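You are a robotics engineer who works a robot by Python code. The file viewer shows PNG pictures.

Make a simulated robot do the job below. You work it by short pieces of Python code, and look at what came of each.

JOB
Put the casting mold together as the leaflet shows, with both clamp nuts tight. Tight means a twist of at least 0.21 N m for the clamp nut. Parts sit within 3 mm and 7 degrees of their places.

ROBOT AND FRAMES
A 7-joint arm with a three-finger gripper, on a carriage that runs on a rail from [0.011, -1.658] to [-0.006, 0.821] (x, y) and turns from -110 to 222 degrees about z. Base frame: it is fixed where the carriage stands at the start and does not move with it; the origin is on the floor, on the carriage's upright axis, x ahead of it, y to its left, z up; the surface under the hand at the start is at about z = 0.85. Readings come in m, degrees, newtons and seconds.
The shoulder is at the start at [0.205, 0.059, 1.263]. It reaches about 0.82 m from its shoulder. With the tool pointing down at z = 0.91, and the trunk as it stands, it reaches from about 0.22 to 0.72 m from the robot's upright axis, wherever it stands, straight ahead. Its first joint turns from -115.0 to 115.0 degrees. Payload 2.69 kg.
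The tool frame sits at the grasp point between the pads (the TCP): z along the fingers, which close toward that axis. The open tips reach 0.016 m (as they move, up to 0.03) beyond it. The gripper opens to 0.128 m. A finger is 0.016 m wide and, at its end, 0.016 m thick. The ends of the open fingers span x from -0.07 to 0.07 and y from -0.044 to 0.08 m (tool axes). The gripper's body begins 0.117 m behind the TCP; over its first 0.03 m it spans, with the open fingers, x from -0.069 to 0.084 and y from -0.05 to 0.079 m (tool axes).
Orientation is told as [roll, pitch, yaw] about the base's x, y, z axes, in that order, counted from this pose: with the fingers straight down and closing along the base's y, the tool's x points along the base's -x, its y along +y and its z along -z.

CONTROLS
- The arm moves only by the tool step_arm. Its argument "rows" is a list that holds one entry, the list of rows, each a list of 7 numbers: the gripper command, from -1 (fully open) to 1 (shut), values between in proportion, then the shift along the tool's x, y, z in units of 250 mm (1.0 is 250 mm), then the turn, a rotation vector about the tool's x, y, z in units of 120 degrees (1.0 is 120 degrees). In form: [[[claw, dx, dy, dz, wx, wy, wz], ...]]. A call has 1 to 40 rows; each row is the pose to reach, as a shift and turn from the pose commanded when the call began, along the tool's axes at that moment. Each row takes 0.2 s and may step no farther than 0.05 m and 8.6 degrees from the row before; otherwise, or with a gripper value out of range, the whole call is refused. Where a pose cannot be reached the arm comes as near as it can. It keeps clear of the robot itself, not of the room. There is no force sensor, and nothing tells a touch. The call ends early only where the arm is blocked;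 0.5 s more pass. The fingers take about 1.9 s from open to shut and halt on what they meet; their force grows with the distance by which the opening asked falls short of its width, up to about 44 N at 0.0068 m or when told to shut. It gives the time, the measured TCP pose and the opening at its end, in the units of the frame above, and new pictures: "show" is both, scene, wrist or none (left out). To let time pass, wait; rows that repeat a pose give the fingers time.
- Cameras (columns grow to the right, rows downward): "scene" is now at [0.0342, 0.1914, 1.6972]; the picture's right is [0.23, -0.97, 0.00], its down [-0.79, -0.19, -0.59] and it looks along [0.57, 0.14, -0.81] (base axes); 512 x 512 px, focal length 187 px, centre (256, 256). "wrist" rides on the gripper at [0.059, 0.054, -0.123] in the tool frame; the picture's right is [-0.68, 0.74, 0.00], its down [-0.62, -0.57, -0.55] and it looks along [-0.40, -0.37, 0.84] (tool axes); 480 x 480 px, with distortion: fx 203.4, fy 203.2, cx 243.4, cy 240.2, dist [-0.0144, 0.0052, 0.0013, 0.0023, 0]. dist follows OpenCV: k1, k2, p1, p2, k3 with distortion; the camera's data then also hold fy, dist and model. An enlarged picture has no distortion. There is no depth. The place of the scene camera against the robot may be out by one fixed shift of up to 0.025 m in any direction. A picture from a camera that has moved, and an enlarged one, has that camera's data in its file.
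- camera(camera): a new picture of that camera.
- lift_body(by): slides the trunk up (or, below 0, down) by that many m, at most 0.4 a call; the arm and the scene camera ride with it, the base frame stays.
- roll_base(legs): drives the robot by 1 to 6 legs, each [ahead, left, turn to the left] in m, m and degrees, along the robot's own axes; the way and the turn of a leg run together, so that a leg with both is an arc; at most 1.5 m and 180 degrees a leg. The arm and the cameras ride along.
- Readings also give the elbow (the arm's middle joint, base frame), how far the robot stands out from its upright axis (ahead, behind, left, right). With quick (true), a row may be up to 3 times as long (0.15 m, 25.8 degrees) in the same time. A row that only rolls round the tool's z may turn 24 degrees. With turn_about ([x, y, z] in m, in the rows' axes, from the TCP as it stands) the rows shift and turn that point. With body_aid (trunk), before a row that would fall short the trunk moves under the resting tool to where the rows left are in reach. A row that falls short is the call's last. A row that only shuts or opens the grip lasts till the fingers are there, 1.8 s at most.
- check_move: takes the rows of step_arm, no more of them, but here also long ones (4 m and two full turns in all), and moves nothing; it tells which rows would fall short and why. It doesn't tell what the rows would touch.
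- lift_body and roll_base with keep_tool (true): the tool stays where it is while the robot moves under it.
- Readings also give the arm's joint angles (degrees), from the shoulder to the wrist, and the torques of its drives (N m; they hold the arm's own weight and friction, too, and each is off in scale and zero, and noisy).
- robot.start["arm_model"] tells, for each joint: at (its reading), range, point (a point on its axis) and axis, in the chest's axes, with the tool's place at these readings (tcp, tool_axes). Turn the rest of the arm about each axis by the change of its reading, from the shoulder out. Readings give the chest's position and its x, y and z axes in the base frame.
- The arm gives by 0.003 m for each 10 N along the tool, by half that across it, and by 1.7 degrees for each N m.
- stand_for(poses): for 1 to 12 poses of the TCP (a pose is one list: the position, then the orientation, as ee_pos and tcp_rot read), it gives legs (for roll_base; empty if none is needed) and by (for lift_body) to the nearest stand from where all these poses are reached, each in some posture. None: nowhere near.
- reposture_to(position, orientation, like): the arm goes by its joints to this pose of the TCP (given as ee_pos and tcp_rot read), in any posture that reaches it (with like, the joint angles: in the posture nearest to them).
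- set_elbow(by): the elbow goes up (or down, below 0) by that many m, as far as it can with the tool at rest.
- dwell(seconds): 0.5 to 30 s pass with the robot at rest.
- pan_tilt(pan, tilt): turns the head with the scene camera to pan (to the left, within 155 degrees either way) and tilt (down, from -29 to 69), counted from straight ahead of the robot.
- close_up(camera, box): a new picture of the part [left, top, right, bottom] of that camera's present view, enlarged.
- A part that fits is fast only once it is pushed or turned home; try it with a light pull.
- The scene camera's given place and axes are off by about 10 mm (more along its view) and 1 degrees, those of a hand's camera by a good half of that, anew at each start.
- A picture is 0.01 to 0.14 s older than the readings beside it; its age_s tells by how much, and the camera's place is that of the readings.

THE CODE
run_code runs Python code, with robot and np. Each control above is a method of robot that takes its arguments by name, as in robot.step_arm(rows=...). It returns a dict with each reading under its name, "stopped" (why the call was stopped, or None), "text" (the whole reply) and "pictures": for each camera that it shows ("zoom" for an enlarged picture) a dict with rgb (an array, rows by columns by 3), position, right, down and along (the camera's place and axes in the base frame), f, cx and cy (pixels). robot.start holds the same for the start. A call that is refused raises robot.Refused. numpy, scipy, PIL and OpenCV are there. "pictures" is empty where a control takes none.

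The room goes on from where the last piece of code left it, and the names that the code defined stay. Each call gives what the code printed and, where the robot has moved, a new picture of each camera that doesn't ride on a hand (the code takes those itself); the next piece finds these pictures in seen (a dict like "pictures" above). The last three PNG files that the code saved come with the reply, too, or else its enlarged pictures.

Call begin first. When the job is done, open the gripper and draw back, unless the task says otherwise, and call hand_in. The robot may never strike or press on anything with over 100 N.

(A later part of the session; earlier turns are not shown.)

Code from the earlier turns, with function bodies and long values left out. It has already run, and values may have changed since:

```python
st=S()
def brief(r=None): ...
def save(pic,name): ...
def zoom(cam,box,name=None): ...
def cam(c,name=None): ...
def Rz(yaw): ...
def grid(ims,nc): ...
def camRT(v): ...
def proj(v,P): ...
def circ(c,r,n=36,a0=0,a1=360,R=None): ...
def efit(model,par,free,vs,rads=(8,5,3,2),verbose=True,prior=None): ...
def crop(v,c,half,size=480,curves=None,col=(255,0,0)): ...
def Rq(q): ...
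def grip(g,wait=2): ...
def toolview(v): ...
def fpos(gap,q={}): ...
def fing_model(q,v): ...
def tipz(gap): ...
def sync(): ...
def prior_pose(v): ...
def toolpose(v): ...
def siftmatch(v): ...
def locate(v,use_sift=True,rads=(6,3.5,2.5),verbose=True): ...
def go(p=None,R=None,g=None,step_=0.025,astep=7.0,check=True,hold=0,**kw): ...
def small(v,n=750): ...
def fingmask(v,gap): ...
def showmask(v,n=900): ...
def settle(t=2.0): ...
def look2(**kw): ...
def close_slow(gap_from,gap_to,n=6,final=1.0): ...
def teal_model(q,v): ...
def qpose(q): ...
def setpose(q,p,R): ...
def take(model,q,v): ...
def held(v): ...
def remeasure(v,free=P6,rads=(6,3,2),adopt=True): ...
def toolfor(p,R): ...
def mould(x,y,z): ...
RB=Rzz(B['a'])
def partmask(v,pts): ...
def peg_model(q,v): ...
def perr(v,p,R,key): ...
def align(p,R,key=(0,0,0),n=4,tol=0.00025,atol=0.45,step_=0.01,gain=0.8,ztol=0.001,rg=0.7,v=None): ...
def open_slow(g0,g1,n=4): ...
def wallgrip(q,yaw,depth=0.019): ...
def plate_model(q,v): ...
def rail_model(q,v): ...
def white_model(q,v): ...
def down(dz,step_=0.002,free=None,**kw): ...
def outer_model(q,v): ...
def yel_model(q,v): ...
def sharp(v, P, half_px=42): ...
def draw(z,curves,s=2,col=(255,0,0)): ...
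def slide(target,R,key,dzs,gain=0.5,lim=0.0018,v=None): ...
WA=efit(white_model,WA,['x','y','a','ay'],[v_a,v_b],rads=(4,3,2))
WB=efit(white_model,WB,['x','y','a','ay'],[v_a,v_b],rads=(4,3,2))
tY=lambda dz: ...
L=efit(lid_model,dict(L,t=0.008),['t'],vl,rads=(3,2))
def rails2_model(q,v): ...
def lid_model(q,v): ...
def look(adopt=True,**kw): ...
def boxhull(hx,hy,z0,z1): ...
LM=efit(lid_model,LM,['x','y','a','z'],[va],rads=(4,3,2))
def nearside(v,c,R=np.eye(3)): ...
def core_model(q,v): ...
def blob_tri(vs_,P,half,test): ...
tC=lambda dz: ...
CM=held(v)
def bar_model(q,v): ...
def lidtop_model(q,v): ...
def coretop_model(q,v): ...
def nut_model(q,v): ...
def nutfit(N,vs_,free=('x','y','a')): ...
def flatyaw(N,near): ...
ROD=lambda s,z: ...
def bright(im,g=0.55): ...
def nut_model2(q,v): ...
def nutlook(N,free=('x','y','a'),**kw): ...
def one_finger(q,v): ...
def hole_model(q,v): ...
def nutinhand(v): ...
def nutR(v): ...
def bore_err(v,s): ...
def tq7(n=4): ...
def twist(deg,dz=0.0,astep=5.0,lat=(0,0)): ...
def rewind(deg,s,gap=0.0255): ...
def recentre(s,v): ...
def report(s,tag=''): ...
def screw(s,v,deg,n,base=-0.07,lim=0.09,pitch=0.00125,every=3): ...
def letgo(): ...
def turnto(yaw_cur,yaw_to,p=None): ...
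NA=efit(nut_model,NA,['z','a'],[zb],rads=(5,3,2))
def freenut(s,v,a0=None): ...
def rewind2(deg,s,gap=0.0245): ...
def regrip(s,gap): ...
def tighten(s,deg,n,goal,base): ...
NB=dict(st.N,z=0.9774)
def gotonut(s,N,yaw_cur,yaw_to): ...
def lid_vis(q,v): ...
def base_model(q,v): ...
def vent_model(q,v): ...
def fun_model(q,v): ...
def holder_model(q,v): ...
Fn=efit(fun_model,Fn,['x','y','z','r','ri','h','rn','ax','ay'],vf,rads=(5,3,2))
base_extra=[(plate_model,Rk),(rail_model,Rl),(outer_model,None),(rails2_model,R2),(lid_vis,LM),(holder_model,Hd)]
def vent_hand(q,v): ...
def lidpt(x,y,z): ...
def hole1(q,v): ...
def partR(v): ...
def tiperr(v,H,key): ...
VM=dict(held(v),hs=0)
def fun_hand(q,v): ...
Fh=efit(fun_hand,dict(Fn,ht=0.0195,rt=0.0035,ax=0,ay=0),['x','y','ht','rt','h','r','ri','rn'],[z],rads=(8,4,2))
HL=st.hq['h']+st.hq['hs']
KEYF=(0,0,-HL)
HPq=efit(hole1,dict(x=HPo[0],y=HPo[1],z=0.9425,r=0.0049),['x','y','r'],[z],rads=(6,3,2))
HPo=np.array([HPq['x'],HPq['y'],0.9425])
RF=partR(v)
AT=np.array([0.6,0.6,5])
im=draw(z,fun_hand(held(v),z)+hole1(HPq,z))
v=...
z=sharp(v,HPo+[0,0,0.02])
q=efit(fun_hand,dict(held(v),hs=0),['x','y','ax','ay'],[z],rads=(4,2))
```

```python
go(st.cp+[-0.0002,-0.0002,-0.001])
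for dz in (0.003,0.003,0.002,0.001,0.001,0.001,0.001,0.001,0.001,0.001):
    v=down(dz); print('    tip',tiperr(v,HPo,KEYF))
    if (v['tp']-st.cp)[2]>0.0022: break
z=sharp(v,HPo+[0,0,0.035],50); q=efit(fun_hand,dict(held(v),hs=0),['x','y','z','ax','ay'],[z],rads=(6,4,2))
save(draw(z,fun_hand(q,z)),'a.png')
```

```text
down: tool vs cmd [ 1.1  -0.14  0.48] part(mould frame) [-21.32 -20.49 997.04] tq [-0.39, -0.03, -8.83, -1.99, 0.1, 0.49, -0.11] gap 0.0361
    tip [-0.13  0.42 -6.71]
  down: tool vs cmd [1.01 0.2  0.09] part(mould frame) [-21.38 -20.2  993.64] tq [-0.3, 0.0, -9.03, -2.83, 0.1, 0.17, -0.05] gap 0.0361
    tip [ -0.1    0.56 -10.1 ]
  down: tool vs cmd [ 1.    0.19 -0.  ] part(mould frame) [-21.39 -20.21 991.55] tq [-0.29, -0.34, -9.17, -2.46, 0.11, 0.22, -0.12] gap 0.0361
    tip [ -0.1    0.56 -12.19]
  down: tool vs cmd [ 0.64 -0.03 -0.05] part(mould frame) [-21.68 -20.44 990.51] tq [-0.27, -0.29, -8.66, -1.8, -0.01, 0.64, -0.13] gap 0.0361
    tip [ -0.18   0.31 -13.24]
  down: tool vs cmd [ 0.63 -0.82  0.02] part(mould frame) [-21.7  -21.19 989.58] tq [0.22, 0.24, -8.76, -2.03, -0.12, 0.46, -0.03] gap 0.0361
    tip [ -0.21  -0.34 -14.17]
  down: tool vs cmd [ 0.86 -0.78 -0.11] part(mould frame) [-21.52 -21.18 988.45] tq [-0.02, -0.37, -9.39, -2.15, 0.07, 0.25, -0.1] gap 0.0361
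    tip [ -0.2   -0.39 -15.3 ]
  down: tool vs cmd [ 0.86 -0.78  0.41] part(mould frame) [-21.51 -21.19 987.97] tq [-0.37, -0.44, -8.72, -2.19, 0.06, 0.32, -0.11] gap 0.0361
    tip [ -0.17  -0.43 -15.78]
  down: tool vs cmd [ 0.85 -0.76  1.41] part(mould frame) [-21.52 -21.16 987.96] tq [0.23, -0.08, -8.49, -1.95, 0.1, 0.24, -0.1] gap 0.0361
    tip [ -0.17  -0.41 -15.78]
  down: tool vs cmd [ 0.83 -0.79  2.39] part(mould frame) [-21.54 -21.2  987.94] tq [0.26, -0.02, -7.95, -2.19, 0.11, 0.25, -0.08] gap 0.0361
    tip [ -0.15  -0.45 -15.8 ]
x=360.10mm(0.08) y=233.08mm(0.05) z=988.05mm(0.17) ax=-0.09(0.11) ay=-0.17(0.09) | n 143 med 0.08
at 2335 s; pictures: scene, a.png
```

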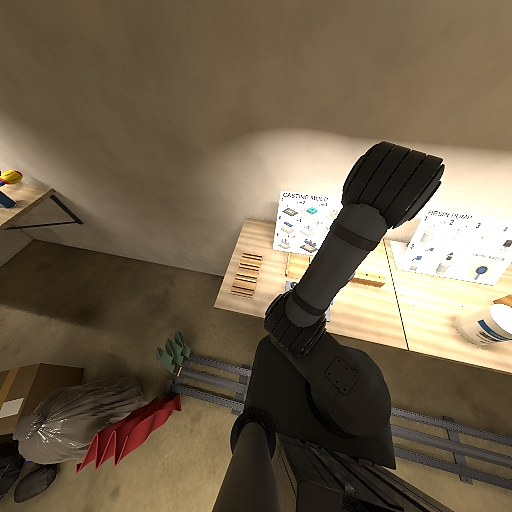

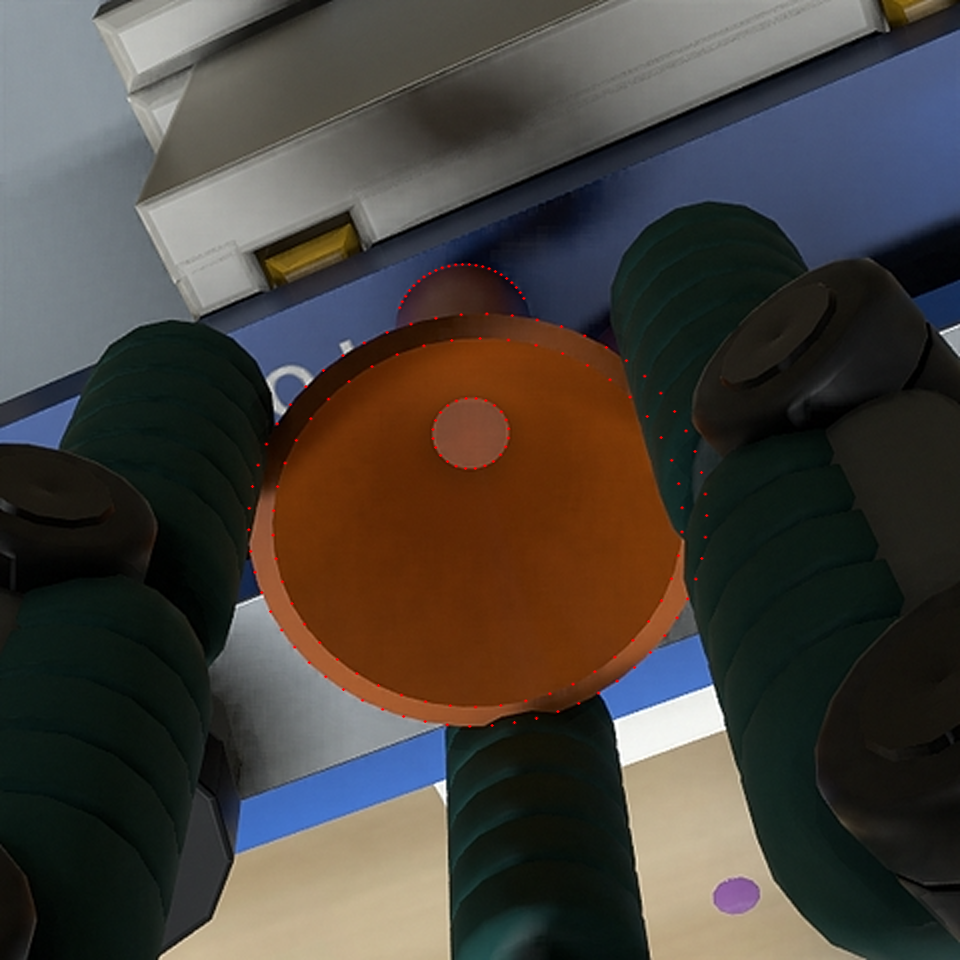

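```python
FM=dict(q,hs=0)
go(st.cp+[0,0,0.0024]); settle(1); open_slow(0.0335,0.048,6); st.hull=None
go(st.cp+[0,0,0.02],step_=0.004); go([st.cp[0],st.cp[1],1.07],step_=0.015); grip(-1)
fin=[]
for p_,y_ in [([0.44,0.255,1.07],43),([0.44,0.12,1.07],110),([0.47,0.40,1.06],-40),([0.50,0.24,1.06],-120)]:
    go(p_,Rz(y_)); fin.append(look2())
Lf=efit(lid_vis,LM,['x','y','z','a','ax','ay'],fin,rads=(5,3,2))
Vf=efit(vent_model,VM,['x','y','z','ax','ay'],fin,rads=(6,3,2))
Ff=efit(lambda q,v: fun_hand(q,v)[:3],FM,['x','y','z','ax','ay'],fin,rads=(6,3,2))
NAf=efit(nut_model,NA,['x','y','z','a'],fin,rads=(4,2)); NBf=efit(nut_model,NB,['x','y','z','a'],fin,rads=(4,2)); print('nut angles at tightening',NA['a'],NB['a'])
WAf=efit(white_model,WA,['x','y','a'],fin,rads=(4,2)); WBf=efit(white_model,WB,['x','y','a'],fin,rads=(4,2))
Cf=efit(coretop_model,CM,['x','y','z'],fin,rads=(4,2))
for n_,q_ in dict(lid=Lf,vent=Vf,funnel=Ff,nutA=NAf,nutB=NBf,wallA=WAf,wallB=WBf,core=Cf).items(): print(n_,(RB.T@(qpose(q_)[0]-mould(0,0,0))*1e3).round(1))
save(grid([crop(x_,mould(0,0,0.935),0.115,720)[::-1,::-1] for x_ in fin],2),'a.png')
```

```text
gap 0.0474
loc: tool [ 441.65  254.41 1071.2 ] [ 0.31  0.03 42.89] | vs read [-0.24  0.62 -1.16] vs cmd [ 1.65 -0.59  1.2 ] [ 0.21  0.23 -0.11] | edges 492 sift 416 med 0.17
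loc: tool [ 439.82  119.71 1067.43] [ -0.03  -0.1  110.15] | vs read [0.03 0.58 0.22] vs cmd [-0.18 -0.29 -2.57] [0.1  0.01 0.15] | edges 757 sift 127 med 0.24
loc: tool [ 468.97  400.74 1060.1 ] [  0.13  -0.33 -39.99] | vs read [0.88 0.17 0.04] vs cmd [-1.03  0.74  0.1 ] [-0.12 -0.33  0.01] | edges 713 sift 128 med 0.24
loc: tool [ 500.88  239.28 1060.82] [  -0.12   -0.11 -119.92] | vs read [-0.71  0.22 -0.72] vs cmd [ 0.88 -0.72  0.82] [-0.03  0.16  0.08] | edges 625 sift 38 med 0.32
x=381.09mm(0.04) y=253.51mm(0.05) z=942.39mm(0.08) a=0.08(0.03) ax=-0.13(0.06) ay=0.17(0.20) | n 504 med 0.15
x=401.17mm(0.06) y=274.13mm(0.06) z=984.37mm(0.09) ax=0.13(0.15) ay=-0.20(0.17) | n 366 med 0.23
x=359.99mm(0.03) y=233.13mm(0.03) z=988.36mm(0.05) ax=-0.18(0.17) ay=-0.17(0.17) | n 488 med 0.12
x=381.82mm(0.05) y=182.63mm(0.06) z=978.63mm(0.09) a=2.54(1.18) | n 327 med 0.34
x=381.15mm(0.05) y=326.43mm(0.06) z=977.92mm(0.08) a=9.32(1.11) | n 385 med 0.34
nut angles at tightening 3.42367112874679 8.19768796179984
x=416.14mm(0.09) y=254.32mm(0.05) a=1.11(0.12) | n 550 med 0.68
x=345.10mm(0.09) y=253.84mm(0.07) a=-0.22(0.14) | n 405 med 1.0
x=381.28mm(0.10) y=253.62mm(0.17) z=953.84mm(0.23) | n 76 med 0.34
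lid [ -0.4  -1.  942.4]
vent [ 19.8  19.6 984.4]
funnel [-21.7 -21.2 988.4]
nutA [ -0.1 -71.8 978.6]
nutB [  0.1  72.  977.9]
wallA [ 34.6  -0.3 933.9]
wallB [-36.4  -0.4 933.9]
core [ -0.2  -0.8 953.8]
at 2362 s; pictures: scene, a.png
```

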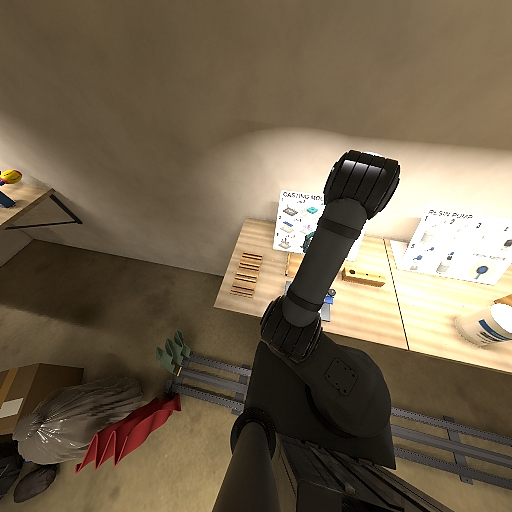

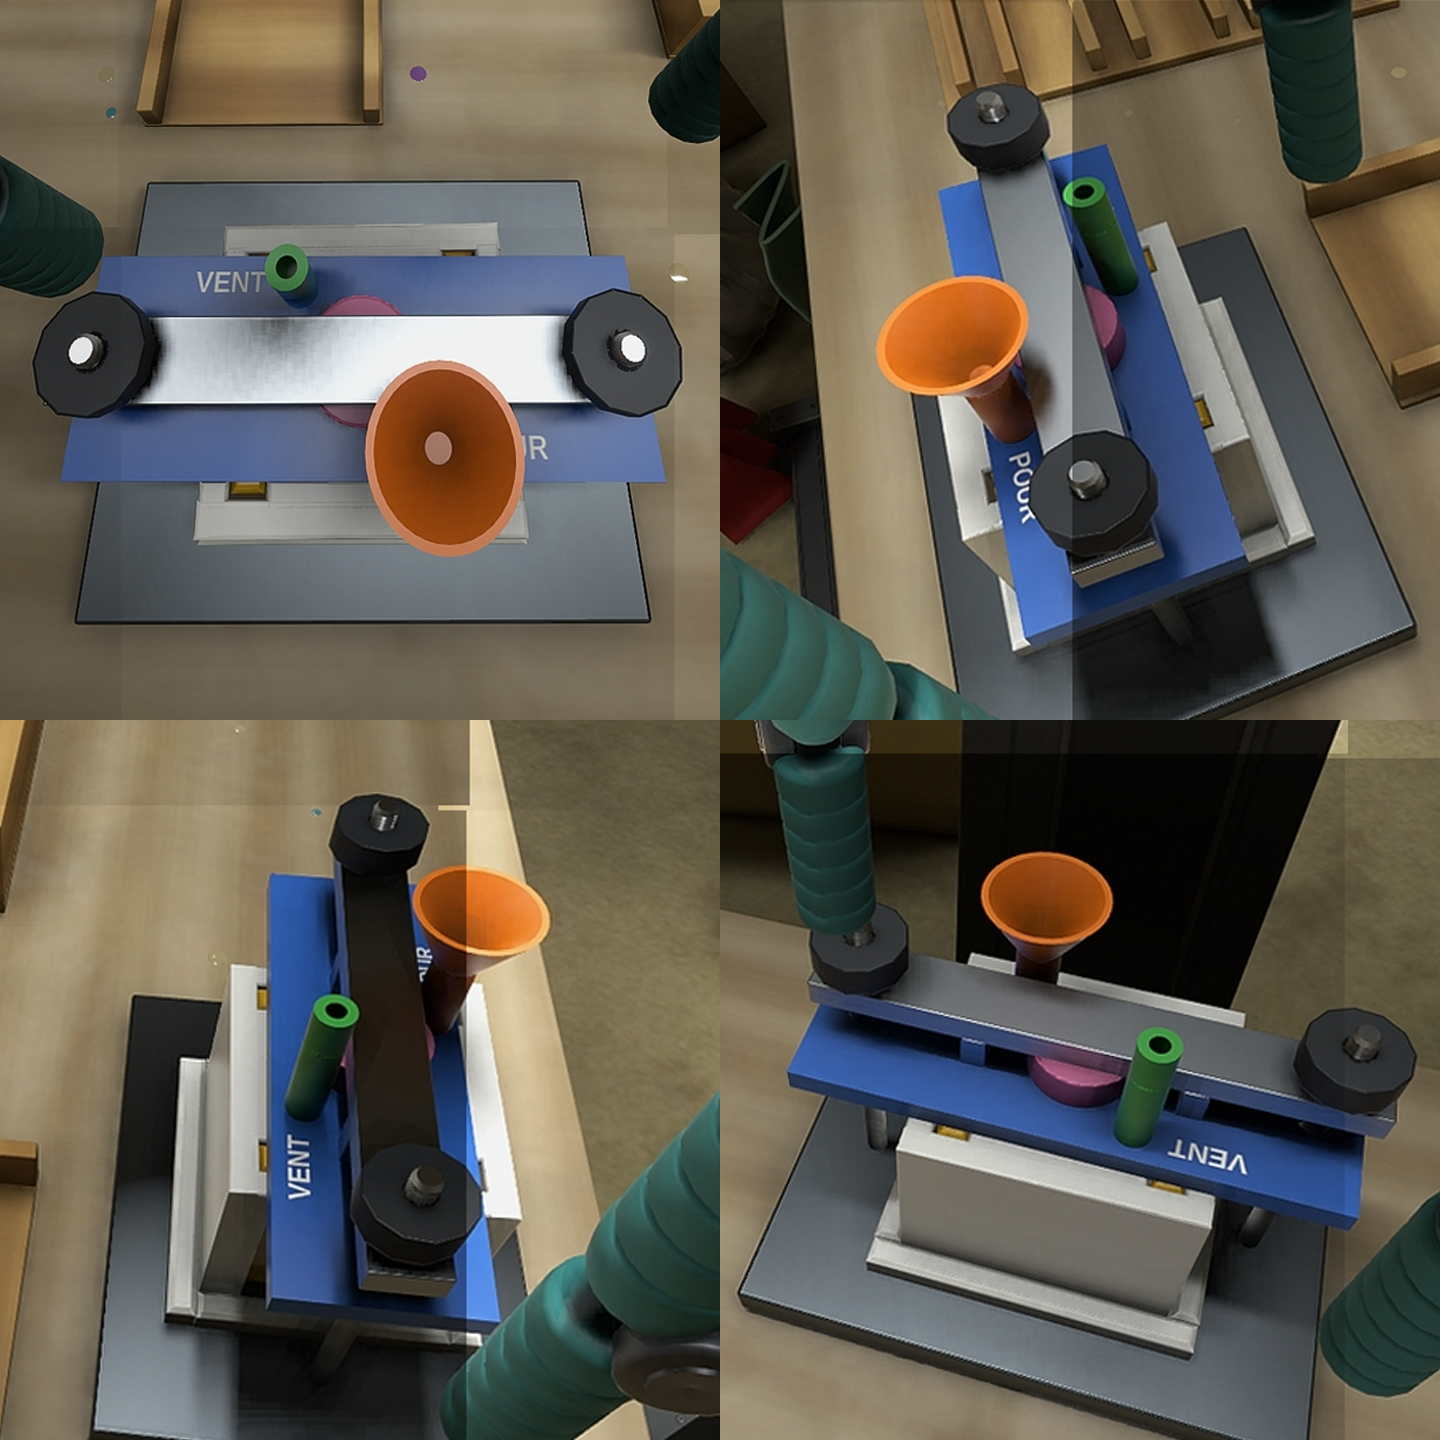

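```python
go([0.50,0.22,1.18]); turnto(-120,0,[0.48,0.02,1.20]); settle(3); brief()
sc=cam('scene'); sc['R'],sc['p']=camRT(sc); uv=proj(sc,mould(0,0,0.93))
z=zoom('scene',[uv[0]-43,uv[1]-50,uv[0]+43,uv[1]+36],'a.png')
z=zoom('scene',[200,170,512,400],'b.png')
```

```text
t 2370.4 pos [0.4787, 0.0179, 1.1989] rot [0.2, 0.3, -0.1] gap 0.1281 stopped None
   q [-15.9, 57.5, 19.6, 85.6, -26.5, 89.6, -68.2] tq [-0.57, -0.3, -12.1, -6.11, 0.1, 0.18, -0.03] elbow [0.3074, 0.1731, 1.5041]
at 2370 s; pictures: scene, a.png, b.png
```

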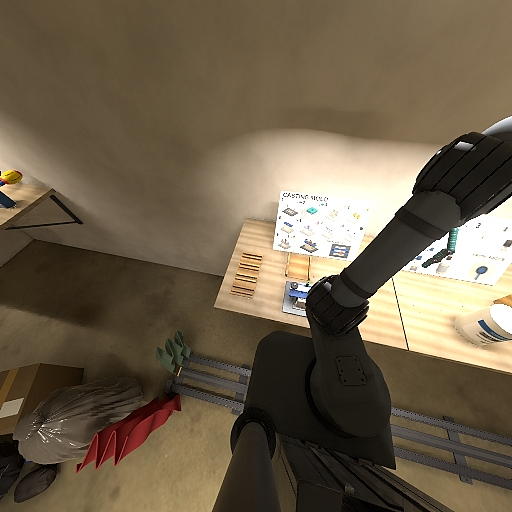

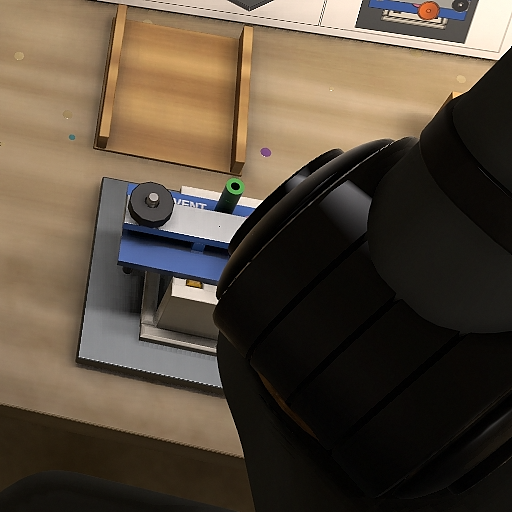

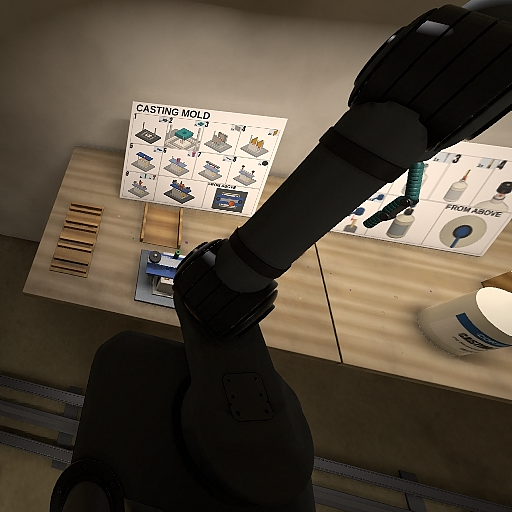

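Request:
hand_in()

```text
Handed in.
```

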